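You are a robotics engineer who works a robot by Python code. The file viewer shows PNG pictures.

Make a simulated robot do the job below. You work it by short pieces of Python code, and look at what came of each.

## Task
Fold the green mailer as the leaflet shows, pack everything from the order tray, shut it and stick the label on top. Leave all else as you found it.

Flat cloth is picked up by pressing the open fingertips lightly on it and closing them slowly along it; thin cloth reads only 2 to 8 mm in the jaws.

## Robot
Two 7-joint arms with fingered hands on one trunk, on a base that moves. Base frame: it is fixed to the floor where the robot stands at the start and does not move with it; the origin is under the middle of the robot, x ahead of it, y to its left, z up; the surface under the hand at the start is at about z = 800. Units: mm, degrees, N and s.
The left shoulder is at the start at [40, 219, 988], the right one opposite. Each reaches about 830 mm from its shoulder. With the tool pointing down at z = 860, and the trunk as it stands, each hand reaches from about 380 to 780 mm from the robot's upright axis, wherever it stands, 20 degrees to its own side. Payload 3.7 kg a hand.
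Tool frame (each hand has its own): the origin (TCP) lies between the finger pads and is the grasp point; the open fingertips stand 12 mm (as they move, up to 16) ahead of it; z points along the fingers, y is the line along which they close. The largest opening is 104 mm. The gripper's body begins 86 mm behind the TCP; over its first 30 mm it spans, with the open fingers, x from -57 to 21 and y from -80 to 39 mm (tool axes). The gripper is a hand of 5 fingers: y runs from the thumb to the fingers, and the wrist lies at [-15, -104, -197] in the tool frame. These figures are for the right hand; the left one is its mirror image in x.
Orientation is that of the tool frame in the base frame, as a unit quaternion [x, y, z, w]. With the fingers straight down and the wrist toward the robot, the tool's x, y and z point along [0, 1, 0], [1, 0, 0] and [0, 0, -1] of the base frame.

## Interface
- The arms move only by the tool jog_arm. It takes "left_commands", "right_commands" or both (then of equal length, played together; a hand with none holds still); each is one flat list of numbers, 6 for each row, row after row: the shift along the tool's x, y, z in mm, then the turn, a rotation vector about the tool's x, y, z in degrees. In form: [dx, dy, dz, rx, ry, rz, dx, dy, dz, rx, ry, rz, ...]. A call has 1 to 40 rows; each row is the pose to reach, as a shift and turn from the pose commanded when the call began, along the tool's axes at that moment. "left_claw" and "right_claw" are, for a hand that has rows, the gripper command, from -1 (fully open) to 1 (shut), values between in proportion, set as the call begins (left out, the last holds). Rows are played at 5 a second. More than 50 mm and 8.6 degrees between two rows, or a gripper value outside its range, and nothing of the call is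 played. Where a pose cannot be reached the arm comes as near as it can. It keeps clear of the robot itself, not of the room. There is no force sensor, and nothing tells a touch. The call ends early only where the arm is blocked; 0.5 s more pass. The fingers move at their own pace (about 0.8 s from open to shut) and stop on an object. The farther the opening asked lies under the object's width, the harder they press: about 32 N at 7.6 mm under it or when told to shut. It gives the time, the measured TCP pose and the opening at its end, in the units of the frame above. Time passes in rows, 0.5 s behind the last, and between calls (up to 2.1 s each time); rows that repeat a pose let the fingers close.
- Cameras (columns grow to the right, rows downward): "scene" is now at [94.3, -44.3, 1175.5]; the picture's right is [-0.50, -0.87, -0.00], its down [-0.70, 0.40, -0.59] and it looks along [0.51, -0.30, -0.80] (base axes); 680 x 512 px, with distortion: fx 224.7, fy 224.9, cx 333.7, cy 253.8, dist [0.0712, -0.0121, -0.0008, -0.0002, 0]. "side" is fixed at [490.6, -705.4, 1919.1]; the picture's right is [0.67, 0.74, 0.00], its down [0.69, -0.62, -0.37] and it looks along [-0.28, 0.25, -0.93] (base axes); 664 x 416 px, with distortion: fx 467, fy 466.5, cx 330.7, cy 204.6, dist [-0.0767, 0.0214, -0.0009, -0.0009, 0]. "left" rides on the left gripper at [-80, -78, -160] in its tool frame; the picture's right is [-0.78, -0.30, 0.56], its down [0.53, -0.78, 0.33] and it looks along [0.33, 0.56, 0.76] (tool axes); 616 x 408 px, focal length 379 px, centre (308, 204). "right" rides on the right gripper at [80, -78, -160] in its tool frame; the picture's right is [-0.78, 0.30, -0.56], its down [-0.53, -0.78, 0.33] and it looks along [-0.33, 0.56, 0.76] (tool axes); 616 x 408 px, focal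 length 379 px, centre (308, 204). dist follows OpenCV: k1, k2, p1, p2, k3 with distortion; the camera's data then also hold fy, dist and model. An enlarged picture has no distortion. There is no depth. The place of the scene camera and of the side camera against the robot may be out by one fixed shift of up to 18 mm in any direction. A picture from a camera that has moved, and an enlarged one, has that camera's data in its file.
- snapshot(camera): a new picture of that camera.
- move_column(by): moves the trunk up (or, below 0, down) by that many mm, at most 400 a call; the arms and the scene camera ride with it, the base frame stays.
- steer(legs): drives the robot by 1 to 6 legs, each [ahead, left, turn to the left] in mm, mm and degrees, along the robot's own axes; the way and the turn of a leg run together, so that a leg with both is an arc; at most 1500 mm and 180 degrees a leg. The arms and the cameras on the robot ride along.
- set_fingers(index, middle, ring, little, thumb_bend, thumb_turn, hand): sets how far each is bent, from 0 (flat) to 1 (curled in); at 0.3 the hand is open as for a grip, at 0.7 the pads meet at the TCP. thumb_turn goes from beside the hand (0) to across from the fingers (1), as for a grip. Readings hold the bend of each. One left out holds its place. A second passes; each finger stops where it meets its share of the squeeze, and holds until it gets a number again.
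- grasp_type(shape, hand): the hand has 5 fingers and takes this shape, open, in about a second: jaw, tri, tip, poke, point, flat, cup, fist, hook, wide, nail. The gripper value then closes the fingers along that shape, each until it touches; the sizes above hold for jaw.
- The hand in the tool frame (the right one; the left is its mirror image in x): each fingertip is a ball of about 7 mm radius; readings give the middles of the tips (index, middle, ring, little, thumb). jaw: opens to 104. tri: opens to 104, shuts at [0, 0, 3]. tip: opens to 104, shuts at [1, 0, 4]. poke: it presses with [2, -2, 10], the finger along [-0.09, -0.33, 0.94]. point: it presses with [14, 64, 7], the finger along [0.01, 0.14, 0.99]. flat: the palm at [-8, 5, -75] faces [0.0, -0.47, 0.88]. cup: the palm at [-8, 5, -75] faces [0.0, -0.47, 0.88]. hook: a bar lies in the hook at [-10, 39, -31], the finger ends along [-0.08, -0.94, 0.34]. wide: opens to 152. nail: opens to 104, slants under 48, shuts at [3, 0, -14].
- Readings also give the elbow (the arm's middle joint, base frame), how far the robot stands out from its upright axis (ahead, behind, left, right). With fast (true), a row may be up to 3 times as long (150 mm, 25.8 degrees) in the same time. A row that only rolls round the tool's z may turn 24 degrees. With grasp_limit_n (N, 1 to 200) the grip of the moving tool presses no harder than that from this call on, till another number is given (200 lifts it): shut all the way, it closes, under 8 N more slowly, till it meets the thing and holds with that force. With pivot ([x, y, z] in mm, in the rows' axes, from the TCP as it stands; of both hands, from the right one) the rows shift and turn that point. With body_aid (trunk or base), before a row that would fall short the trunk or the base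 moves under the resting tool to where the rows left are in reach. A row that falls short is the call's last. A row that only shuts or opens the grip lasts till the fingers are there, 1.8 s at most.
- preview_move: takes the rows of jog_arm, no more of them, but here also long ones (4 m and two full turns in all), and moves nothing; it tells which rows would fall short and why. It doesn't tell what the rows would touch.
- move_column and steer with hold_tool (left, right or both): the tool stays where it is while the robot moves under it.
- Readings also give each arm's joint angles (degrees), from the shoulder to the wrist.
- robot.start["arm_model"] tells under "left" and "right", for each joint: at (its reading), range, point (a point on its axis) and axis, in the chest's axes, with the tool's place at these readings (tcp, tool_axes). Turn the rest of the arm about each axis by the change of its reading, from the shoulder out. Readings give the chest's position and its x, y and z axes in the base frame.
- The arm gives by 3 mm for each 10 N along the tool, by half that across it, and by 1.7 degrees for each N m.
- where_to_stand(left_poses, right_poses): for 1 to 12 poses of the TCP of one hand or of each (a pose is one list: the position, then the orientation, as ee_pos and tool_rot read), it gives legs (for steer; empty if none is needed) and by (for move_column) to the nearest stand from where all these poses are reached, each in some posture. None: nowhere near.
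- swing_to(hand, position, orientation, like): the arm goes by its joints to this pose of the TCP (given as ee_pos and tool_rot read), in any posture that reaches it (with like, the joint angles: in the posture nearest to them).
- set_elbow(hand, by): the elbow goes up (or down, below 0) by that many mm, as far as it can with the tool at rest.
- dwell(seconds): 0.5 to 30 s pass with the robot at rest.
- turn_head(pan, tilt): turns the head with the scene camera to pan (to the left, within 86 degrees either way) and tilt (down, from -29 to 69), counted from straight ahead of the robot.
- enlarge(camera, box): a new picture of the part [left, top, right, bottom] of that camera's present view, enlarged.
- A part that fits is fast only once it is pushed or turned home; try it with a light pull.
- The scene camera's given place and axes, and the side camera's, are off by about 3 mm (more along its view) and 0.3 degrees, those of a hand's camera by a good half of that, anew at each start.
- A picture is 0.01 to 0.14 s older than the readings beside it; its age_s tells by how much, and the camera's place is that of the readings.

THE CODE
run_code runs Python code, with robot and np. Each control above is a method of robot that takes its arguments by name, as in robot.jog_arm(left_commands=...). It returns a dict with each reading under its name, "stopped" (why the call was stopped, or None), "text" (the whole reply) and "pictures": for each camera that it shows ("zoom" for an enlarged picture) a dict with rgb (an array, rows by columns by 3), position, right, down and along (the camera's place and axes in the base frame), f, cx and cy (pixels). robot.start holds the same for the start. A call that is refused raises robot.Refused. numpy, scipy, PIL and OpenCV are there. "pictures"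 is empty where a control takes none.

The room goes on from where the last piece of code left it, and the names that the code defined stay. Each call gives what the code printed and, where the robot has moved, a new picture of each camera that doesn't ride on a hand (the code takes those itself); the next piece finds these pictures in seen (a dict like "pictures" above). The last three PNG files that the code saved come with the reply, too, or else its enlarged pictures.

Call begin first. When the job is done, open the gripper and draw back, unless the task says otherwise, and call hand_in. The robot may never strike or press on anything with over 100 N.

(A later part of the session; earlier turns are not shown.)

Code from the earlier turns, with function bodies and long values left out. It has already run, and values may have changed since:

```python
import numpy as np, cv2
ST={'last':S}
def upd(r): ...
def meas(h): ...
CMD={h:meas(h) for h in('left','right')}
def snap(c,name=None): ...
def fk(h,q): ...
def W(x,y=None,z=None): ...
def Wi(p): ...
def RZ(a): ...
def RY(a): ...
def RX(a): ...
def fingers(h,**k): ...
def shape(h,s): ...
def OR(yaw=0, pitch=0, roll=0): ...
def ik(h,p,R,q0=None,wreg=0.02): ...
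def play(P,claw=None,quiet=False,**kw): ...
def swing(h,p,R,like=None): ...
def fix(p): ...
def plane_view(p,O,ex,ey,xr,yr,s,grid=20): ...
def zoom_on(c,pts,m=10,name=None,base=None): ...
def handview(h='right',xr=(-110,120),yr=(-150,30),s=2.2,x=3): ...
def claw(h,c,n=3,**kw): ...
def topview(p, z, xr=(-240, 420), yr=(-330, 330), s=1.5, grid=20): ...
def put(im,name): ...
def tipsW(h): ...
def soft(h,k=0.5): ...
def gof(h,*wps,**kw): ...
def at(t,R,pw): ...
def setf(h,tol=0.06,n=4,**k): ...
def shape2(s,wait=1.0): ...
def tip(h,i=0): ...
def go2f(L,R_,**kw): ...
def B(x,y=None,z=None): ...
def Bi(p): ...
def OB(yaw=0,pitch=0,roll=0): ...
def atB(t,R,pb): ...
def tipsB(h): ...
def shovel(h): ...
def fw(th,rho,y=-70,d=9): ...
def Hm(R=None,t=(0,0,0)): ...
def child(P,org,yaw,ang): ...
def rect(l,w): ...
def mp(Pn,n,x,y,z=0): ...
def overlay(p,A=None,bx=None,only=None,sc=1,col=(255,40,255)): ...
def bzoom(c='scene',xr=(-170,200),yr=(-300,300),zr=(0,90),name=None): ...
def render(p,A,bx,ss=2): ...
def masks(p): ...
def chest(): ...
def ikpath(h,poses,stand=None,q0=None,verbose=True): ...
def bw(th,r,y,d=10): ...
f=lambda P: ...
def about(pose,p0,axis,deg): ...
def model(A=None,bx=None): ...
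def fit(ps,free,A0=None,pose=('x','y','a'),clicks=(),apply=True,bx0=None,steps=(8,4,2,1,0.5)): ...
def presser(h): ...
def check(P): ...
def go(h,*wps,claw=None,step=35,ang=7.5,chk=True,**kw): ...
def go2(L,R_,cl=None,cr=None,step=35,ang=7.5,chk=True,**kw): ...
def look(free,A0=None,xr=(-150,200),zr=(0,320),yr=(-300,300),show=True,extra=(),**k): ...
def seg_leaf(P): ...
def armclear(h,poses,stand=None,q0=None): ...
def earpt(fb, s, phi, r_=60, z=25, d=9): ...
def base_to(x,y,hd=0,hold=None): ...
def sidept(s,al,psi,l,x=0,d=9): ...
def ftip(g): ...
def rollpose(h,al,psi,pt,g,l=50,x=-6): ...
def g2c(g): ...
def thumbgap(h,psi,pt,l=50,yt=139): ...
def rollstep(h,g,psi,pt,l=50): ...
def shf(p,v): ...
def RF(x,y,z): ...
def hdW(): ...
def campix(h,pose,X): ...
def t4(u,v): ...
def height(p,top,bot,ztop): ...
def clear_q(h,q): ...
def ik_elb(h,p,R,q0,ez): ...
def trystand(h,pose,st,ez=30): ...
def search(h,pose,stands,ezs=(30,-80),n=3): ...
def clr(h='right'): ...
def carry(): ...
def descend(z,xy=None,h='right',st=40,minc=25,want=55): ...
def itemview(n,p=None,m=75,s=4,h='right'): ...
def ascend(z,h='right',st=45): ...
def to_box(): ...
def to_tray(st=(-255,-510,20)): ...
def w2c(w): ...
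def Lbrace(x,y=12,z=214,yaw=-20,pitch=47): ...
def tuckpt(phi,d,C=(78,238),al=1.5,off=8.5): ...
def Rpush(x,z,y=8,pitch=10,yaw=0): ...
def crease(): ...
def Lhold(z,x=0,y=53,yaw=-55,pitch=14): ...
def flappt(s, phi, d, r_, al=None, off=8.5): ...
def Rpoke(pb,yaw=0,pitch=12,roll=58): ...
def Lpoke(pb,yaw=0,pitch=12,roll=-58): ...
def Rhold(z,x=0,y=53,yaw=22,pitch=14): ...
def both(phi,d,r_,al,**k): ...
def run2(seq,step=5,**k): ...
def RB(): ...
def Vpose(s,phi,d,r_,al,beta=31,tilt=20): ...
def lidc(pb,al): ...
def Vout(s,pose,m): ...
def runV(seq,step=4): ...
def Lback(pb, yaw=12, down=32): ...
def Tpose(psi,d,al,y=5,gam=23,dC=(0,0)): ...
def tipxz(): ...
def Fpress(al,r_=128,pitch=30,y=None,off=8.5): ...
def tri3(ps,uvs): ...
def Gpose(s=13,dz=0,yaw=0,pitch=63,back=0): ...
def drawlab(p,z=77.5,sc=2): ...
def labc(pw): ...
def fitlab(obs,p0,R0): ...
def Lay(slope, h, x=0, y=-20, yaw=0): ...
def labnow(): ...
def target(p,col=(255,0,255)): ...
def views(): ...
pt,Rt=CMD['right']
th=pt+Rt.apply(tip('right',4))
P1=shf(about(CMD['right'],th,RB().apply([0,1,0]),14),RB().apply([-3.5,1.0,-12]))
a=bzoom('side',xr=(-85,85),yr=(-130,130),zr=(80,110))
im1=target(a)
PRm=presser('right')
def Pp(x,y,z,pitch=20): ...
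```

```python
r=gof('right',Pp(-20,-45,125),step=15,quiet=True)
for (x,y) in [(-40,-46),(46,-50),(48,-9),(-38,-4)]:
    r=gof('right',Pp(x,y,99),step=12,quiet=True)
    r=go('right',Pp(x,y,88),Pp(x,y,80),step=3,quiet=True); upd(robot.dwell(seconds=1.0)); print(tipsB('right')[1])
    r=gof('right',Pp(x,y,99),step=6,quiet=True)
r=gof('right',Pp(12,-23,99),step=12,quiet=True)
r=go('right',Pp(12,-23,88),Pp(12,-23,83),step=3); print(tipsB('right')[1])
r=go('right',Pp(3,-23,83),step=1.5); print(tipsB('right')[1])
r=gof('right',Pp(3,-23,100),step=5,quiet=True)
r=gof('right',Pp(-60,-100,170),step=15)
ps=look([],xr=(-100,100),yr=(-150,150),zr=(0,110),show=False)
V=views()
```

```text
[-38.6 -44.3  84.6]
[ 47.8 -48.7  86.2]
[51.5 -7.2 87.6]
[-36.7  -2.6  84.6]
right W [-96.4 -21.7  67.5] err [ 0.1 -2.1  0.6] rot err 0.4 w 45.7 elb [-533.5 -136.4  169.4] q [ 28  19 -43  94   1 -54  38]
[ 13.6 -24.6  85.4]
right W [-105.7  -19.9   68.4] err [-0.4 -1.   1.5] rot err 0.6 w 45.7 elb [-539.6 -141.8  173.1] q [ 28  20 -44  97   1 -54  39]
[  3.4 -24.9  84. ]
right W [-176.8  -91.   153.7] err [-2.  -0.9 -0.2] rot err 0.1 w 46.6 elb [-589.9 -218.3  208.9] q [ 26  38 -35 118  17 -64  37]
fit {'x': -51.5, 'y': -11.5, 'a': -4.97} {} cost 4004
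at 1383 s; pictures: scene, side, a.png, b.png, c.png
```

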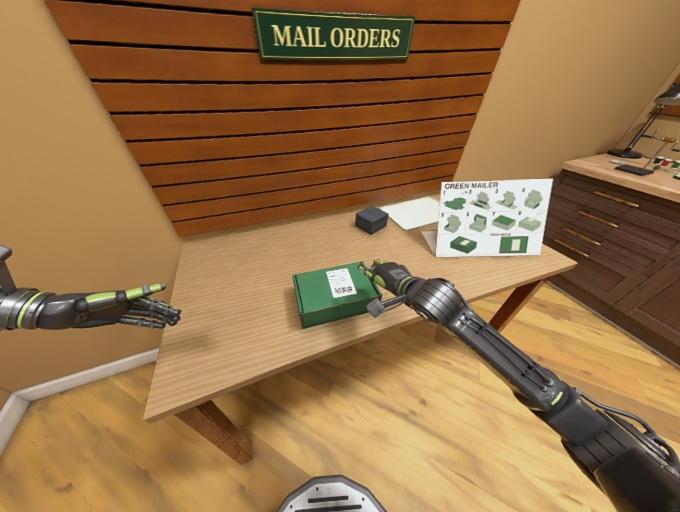

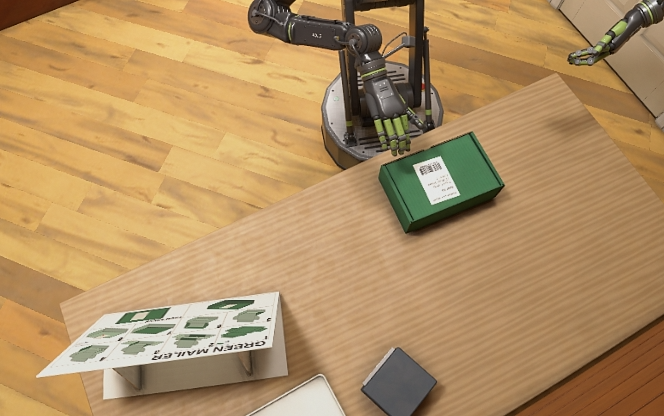

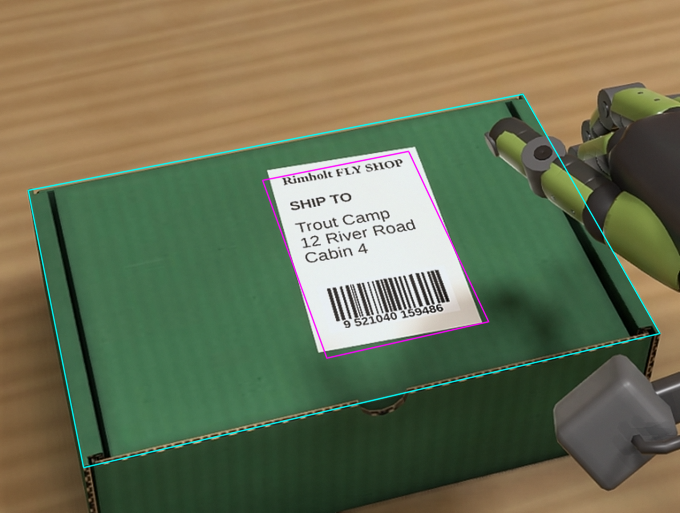

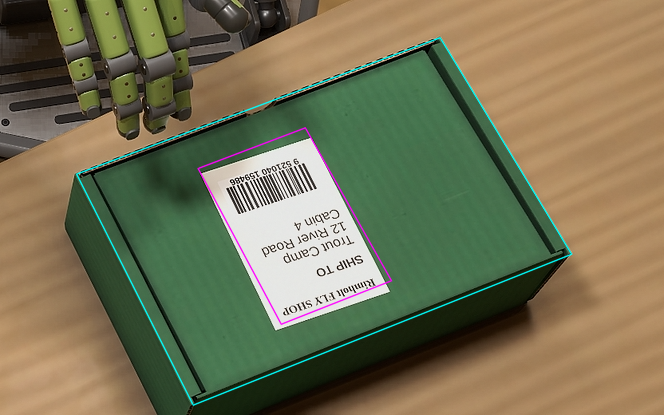

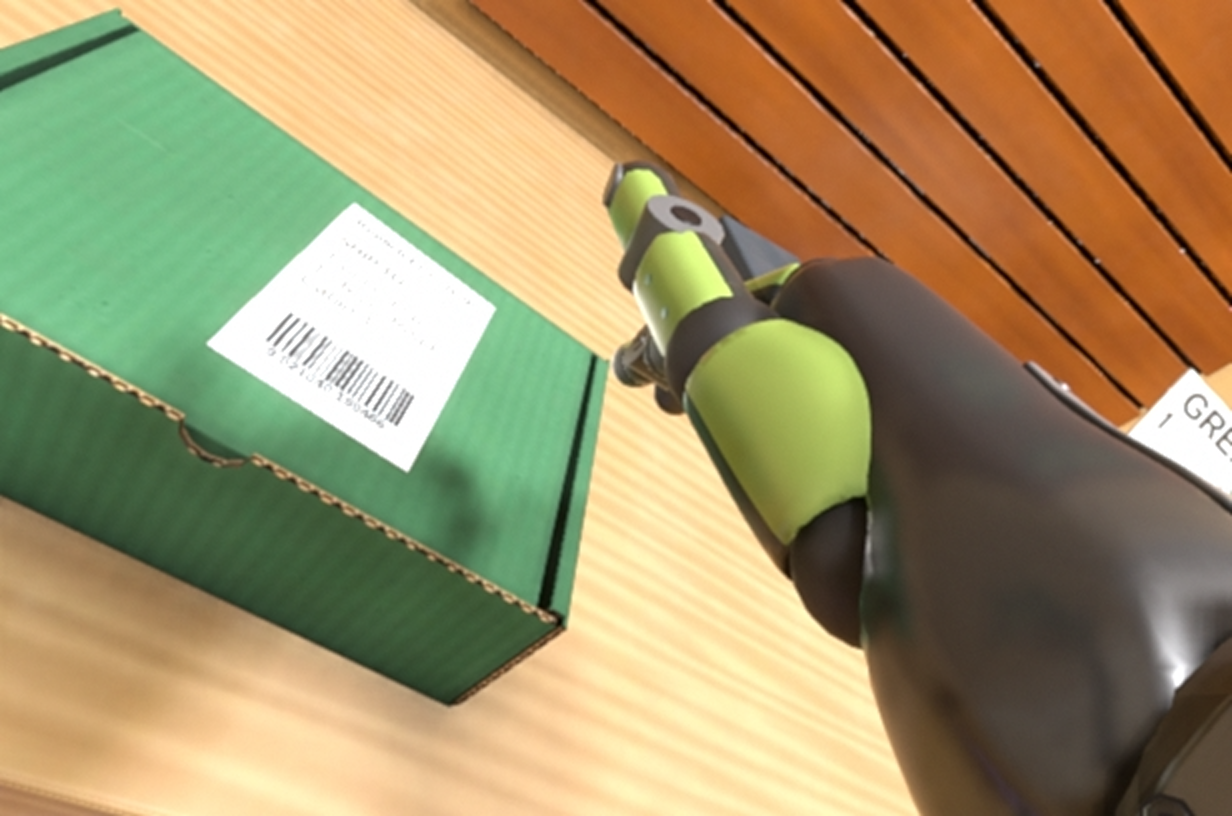

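```python
r=gof('right',Pp(-60,-120,300),step=20)
shape('right','jaw'); shape('left','jaw')
r=play({'left':[CMD['left']]*5,'right':[CMD['right']]*5},{'left':-1,'right':-1},quiet=True,grasp_limit_n=200)
r=gof('left',shf(CMD['left'],np.array([0,0,110.])),step=20)
swing('right',*carry(),like=[115,58,-86,119,85,-83,53])
print(Wi(meas('left')[0]),Wi(ST['last']['left_elbow']),Wi(chest()[0]))
```

```text
right W [-176.1 -110.8  283.9] err [ 0.4 -0.8  0. ] rot err 0.3 w 46.6 elb [-538.5 -244.5  261.1] q [ 42  40 -29 123  34 -82  34]
left W [-170.8  410.   360.1] err [-0.   0.8  1.4] rot err 0.2 w 103.2 elb [-378.9  694.1  378.2] q [ 28  78 -12  92 136 -87  30]
right W [-266.1 -107.3  401.2] None [111.6, 58.4, -80.7, 119.4, 84.3, -85.4, 52.3] elb [-571.  -300.   502.1]
[-171.3  410.4  357.6] [-377.6  693.8  379.9] [-624.3  217.2  432.8]
at 1393 s; pictures: scene, side
```

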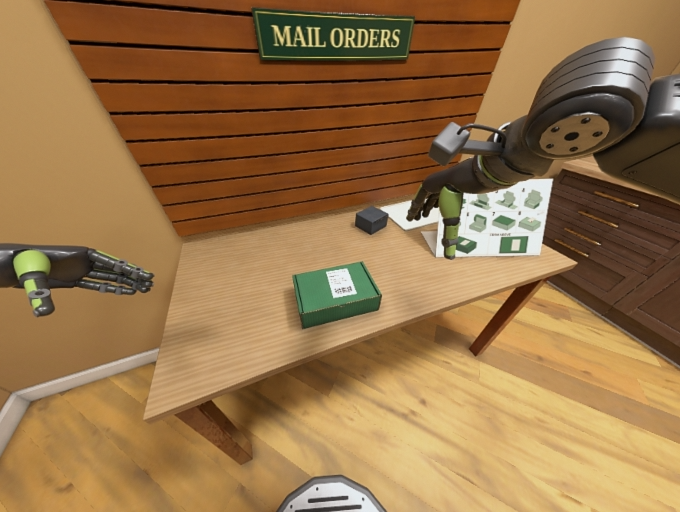

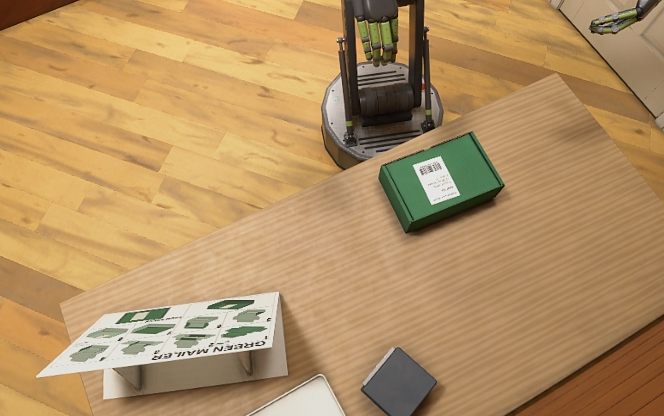

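```python
tg=np.array([[235,-640,4],[238,-820,4],[310,-820,4],[310,-640,4]],float)
cr=np.array([-0.78,0.30,-0.56]);cd=np.array([-0.53,-0.78,0.33]);ca=np.array([-0.33,0.56,0.76])
res=[]
for yaw in (-20,0,20,45,70):
  for pitch in (0,-12,-24):
    for roll in (0,15,30):
      R=OR(yaw,pitch,roll)
      for x in (280,330,380):
        for y in (-760,-820,-880):
          for z in (300,380):
            p=W(x,y,z); c=p+R.apply([80,-78,-160]); d=R.inv().apply(np.array([W(*t) for t in tg])-c)
            u=308+379*(d@cr)/(d@ca); v=204+379*(d@cd)/(d@ca)
            if u.min()>10 and u.max()<245 and v.min()>10 and v.max()<395 and Wi(c)[0]>170: res.append((yaw,pitch,roll,x,y,z))
print(len(res)); ok=[]
for s in res[::max(1,len(res)//40)]:
    q,e,d,k,w=trystand('right',(W(*s[3:]),OR(*s[:3])),(-255,-570,24,430),30)
    if e<2 and q[5]>-100 and q[3]>25 and abs(q[4])<150 and d>80: ok.append((s,np.round(q).astype(int).tolist(),round(d),w[5].round().tolist()))
for o in ok[:12]: print(o)
```

```text
233
((-20, -12, 0, 280, -760, 300), [111, 78, -97, 116, 75, -96, 79], 131, [217.0, -753.0, 515.0])
((-20, -12, 15, 280, -820, 300), [60, 99, -50, 117, 83, -74, 68], 142, [198.0, -865.0, 503.0])
((-20, -12, 15, 330, -880, 380), [166, 89, -138, 95, 83, -91, 50], 123, [249.0, -925.0, 583.0])
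((-20, -24, 15, 330, -880, 300), [156, 88, -143, 87, 93, -83, 44], 123, [291.0, -943.0, 511.0])
((0, 0, 15, 280, -820, 300), [72, 105, -64, 120, 82, -58, 50], 149, [176.0, -886.0, 487.0])
((0, -12, 15, 330, -820, 380), [128, 84, -103, 93, 93, -86, 37], 132, [269.0, -890.0, 583.0])
((0, -24, 15, 280, -880, 380), [166, 87, -139, 87, 100, -99, 27], 131, [265.0, -952.0, 591.0])
((0, -24, 15, 380, -880, 300), [109, 75, -99, 63, 102, -84, 14], 130, [365.0, -952.0, 511.0])
((20, 0, 15, 280, -880, 300), [74, 108, -69, 104, 110, -57, 3], 153, [204.0, -977.0, 486.0])
((20, -12, 0, 280, -820, 380), [136, 85, -107, 104, 91, -94, 22], 133, [228.0, -855.0, 595.0])
((20, -12, 15, 330, -820, 300), [145, 84, -137, 90, 105, -71, 10], 133, [296.0, -907.0, 503.0])
((20, -12, 15, 380, -880, 380), [103, 75, -76, 61, 98, -93, -3], 130, [346.0, -967.0, 583.0])
at 1393 s; pictures: none, as the robot has not moved
```

```python
base_to(-520,-60,10)
to_tray((-255,-570,24))
r=gof('right',(W(320,-720,385),OR(15,-3,5)),(W(325,-815,330),OR(8,-10,15)),step=25); clr()
p=snap('right','a.png'); put(topview(p,4,(200,480),(-860,-560),3,20),'b.png')
r=gof('right',(W(320,-720,385),OR(15,-3,5)),step=25); clr()
to_box()
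```

```text
base W [-525.2  -63.6] 10.3 None []
right W [ -52.2 -181.9  385.5] err [-0.5 -2.4  0.5] rot err 0.1 w 100.2 elb [-234.9 -500.2  494.4] q [110  59 -81 121  82 -84  53]
right W [ -53.  -180.3  400.6] err [-1.2 -1.1 -0.6] rot err 0.3 w 100.2 elb [-231.8 -495.7  502.5] q [111  58 -80 120  84 -86  52]
base W [-251.7 -560.2] 23.6 None []
  leaflet clearance 152 (upper) elbow [ 133. -909.  503.] wrist [ 152. -632.  600.]
right W [ 324.9 -815.5  329.7] err [-0.1 -0.5 -0.3] rot err 0.3 w 100.2 elb [   19.9 -1022.7   439.2] q [ 98  90 -79  98  94 -78  28]
  leaflet clearance 119 (upper) elbow [   20. -1023.   440.] wrist [ 265. -893.  533.]
right W [ 318.7 -717.8  382.4] err [-1.3  2.2 -2.6] rot err 0.4 w 100.2 elb [  74.8 -984.3  460.7] q [104  77 -76 108  83 -86  41]
  leaflet clearance 135 (upper) elbow [  74. -984.  463.] wrist [ 235. -772.  587.]
right W [ 232.3 -561.2  405.5] err [-0.5 -0.1  0.1] rot err 0.3 w 100.2 elb [ 136.6 -909.2  501.8] q [110  58 -79 119  84 -87  52]
  leaflet clearance 152 (upper) elbow [ 136. -905.  502.] wrist [ 153. -630.  603.]
base W [-518.9  -66.4] 10.1 None []
w 100.2
at 1415 s; pictures: scene, side, a.png, b.png
```

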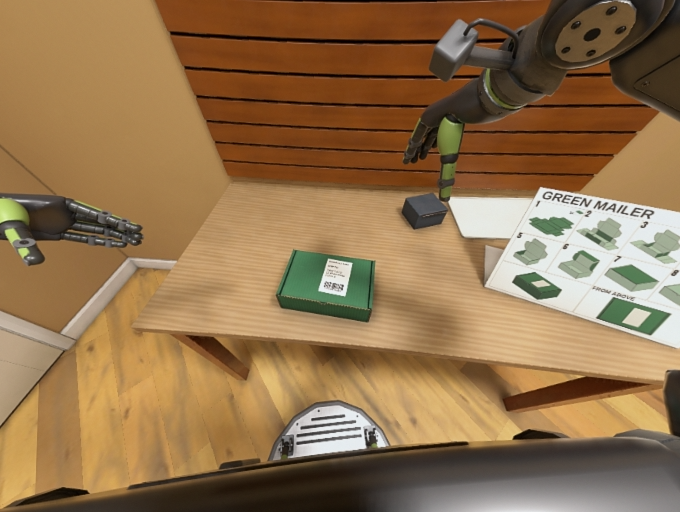

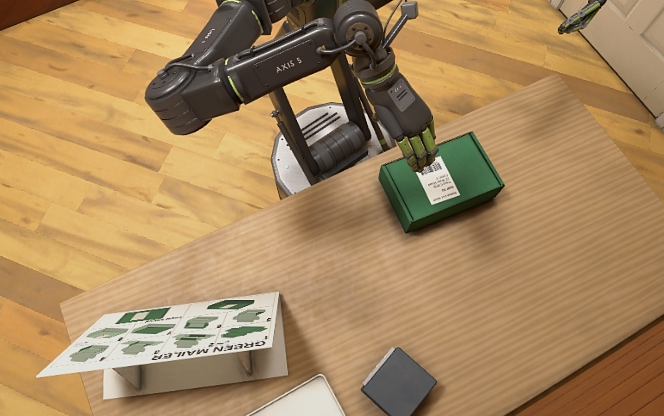

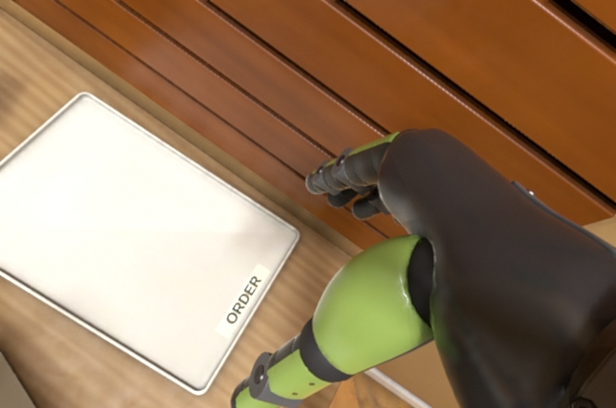

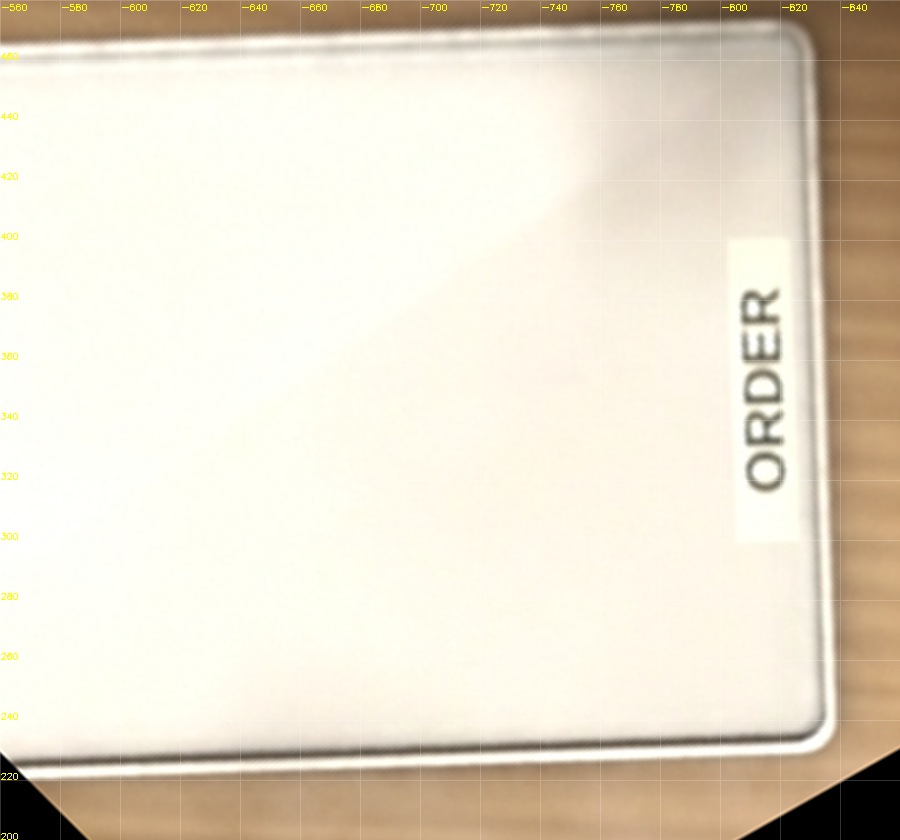

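```python
base_to(-700,-40,5)
upd(robot.dwell(seconds=20))
r=upd(robot.turn_head(pan=0,tilt=38))
bzoom('scene',xr=(-95,95),yr=(-140,140),zr=(0,95),name='a.png'); bzoom('side',xr=(-95,95),yr=(-140,140),zr=(0,95),name='b.png')
print(r['left_width'],r['right_width'],Wi(meas('left')[0]),Wi(meas('right')[0]))
```

```text
base W [-700.7  -36.5] 5.0 None []
103.2 100.2 [-356.3  313.9  359.3] [-243.1 -198.4  406.1]
at 1439 s; pictures: scene, side, a.png, b.png
```

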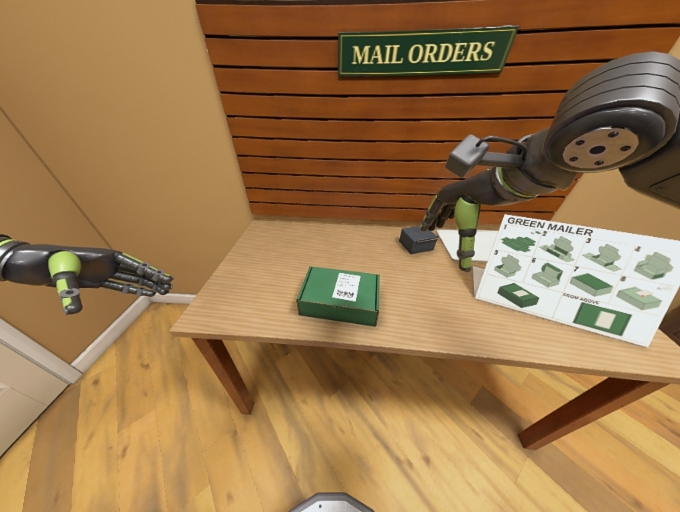

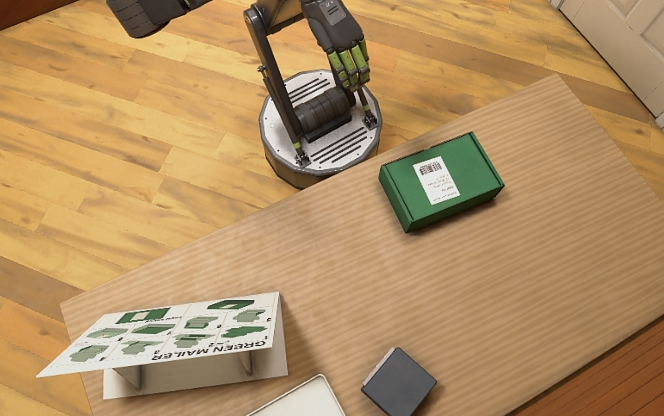

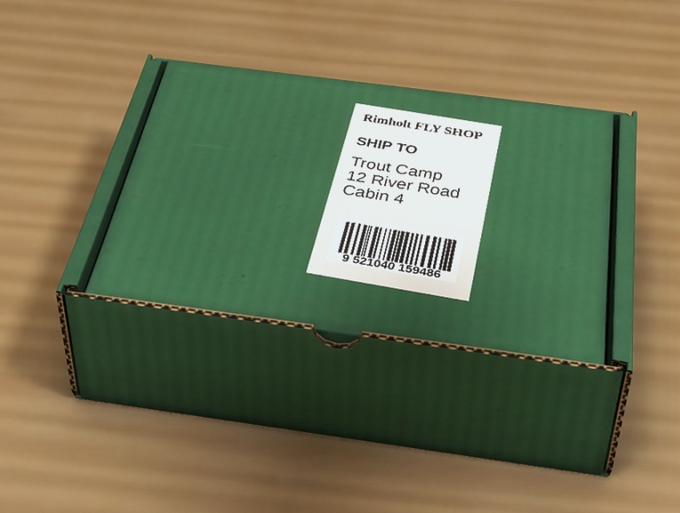

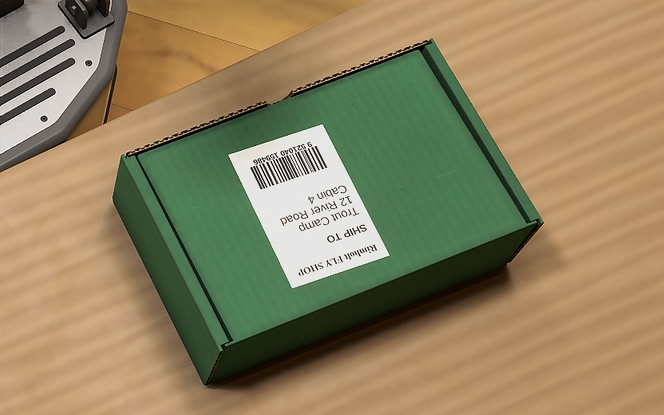

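Request:
hand_in()

```text
Handed in.
```

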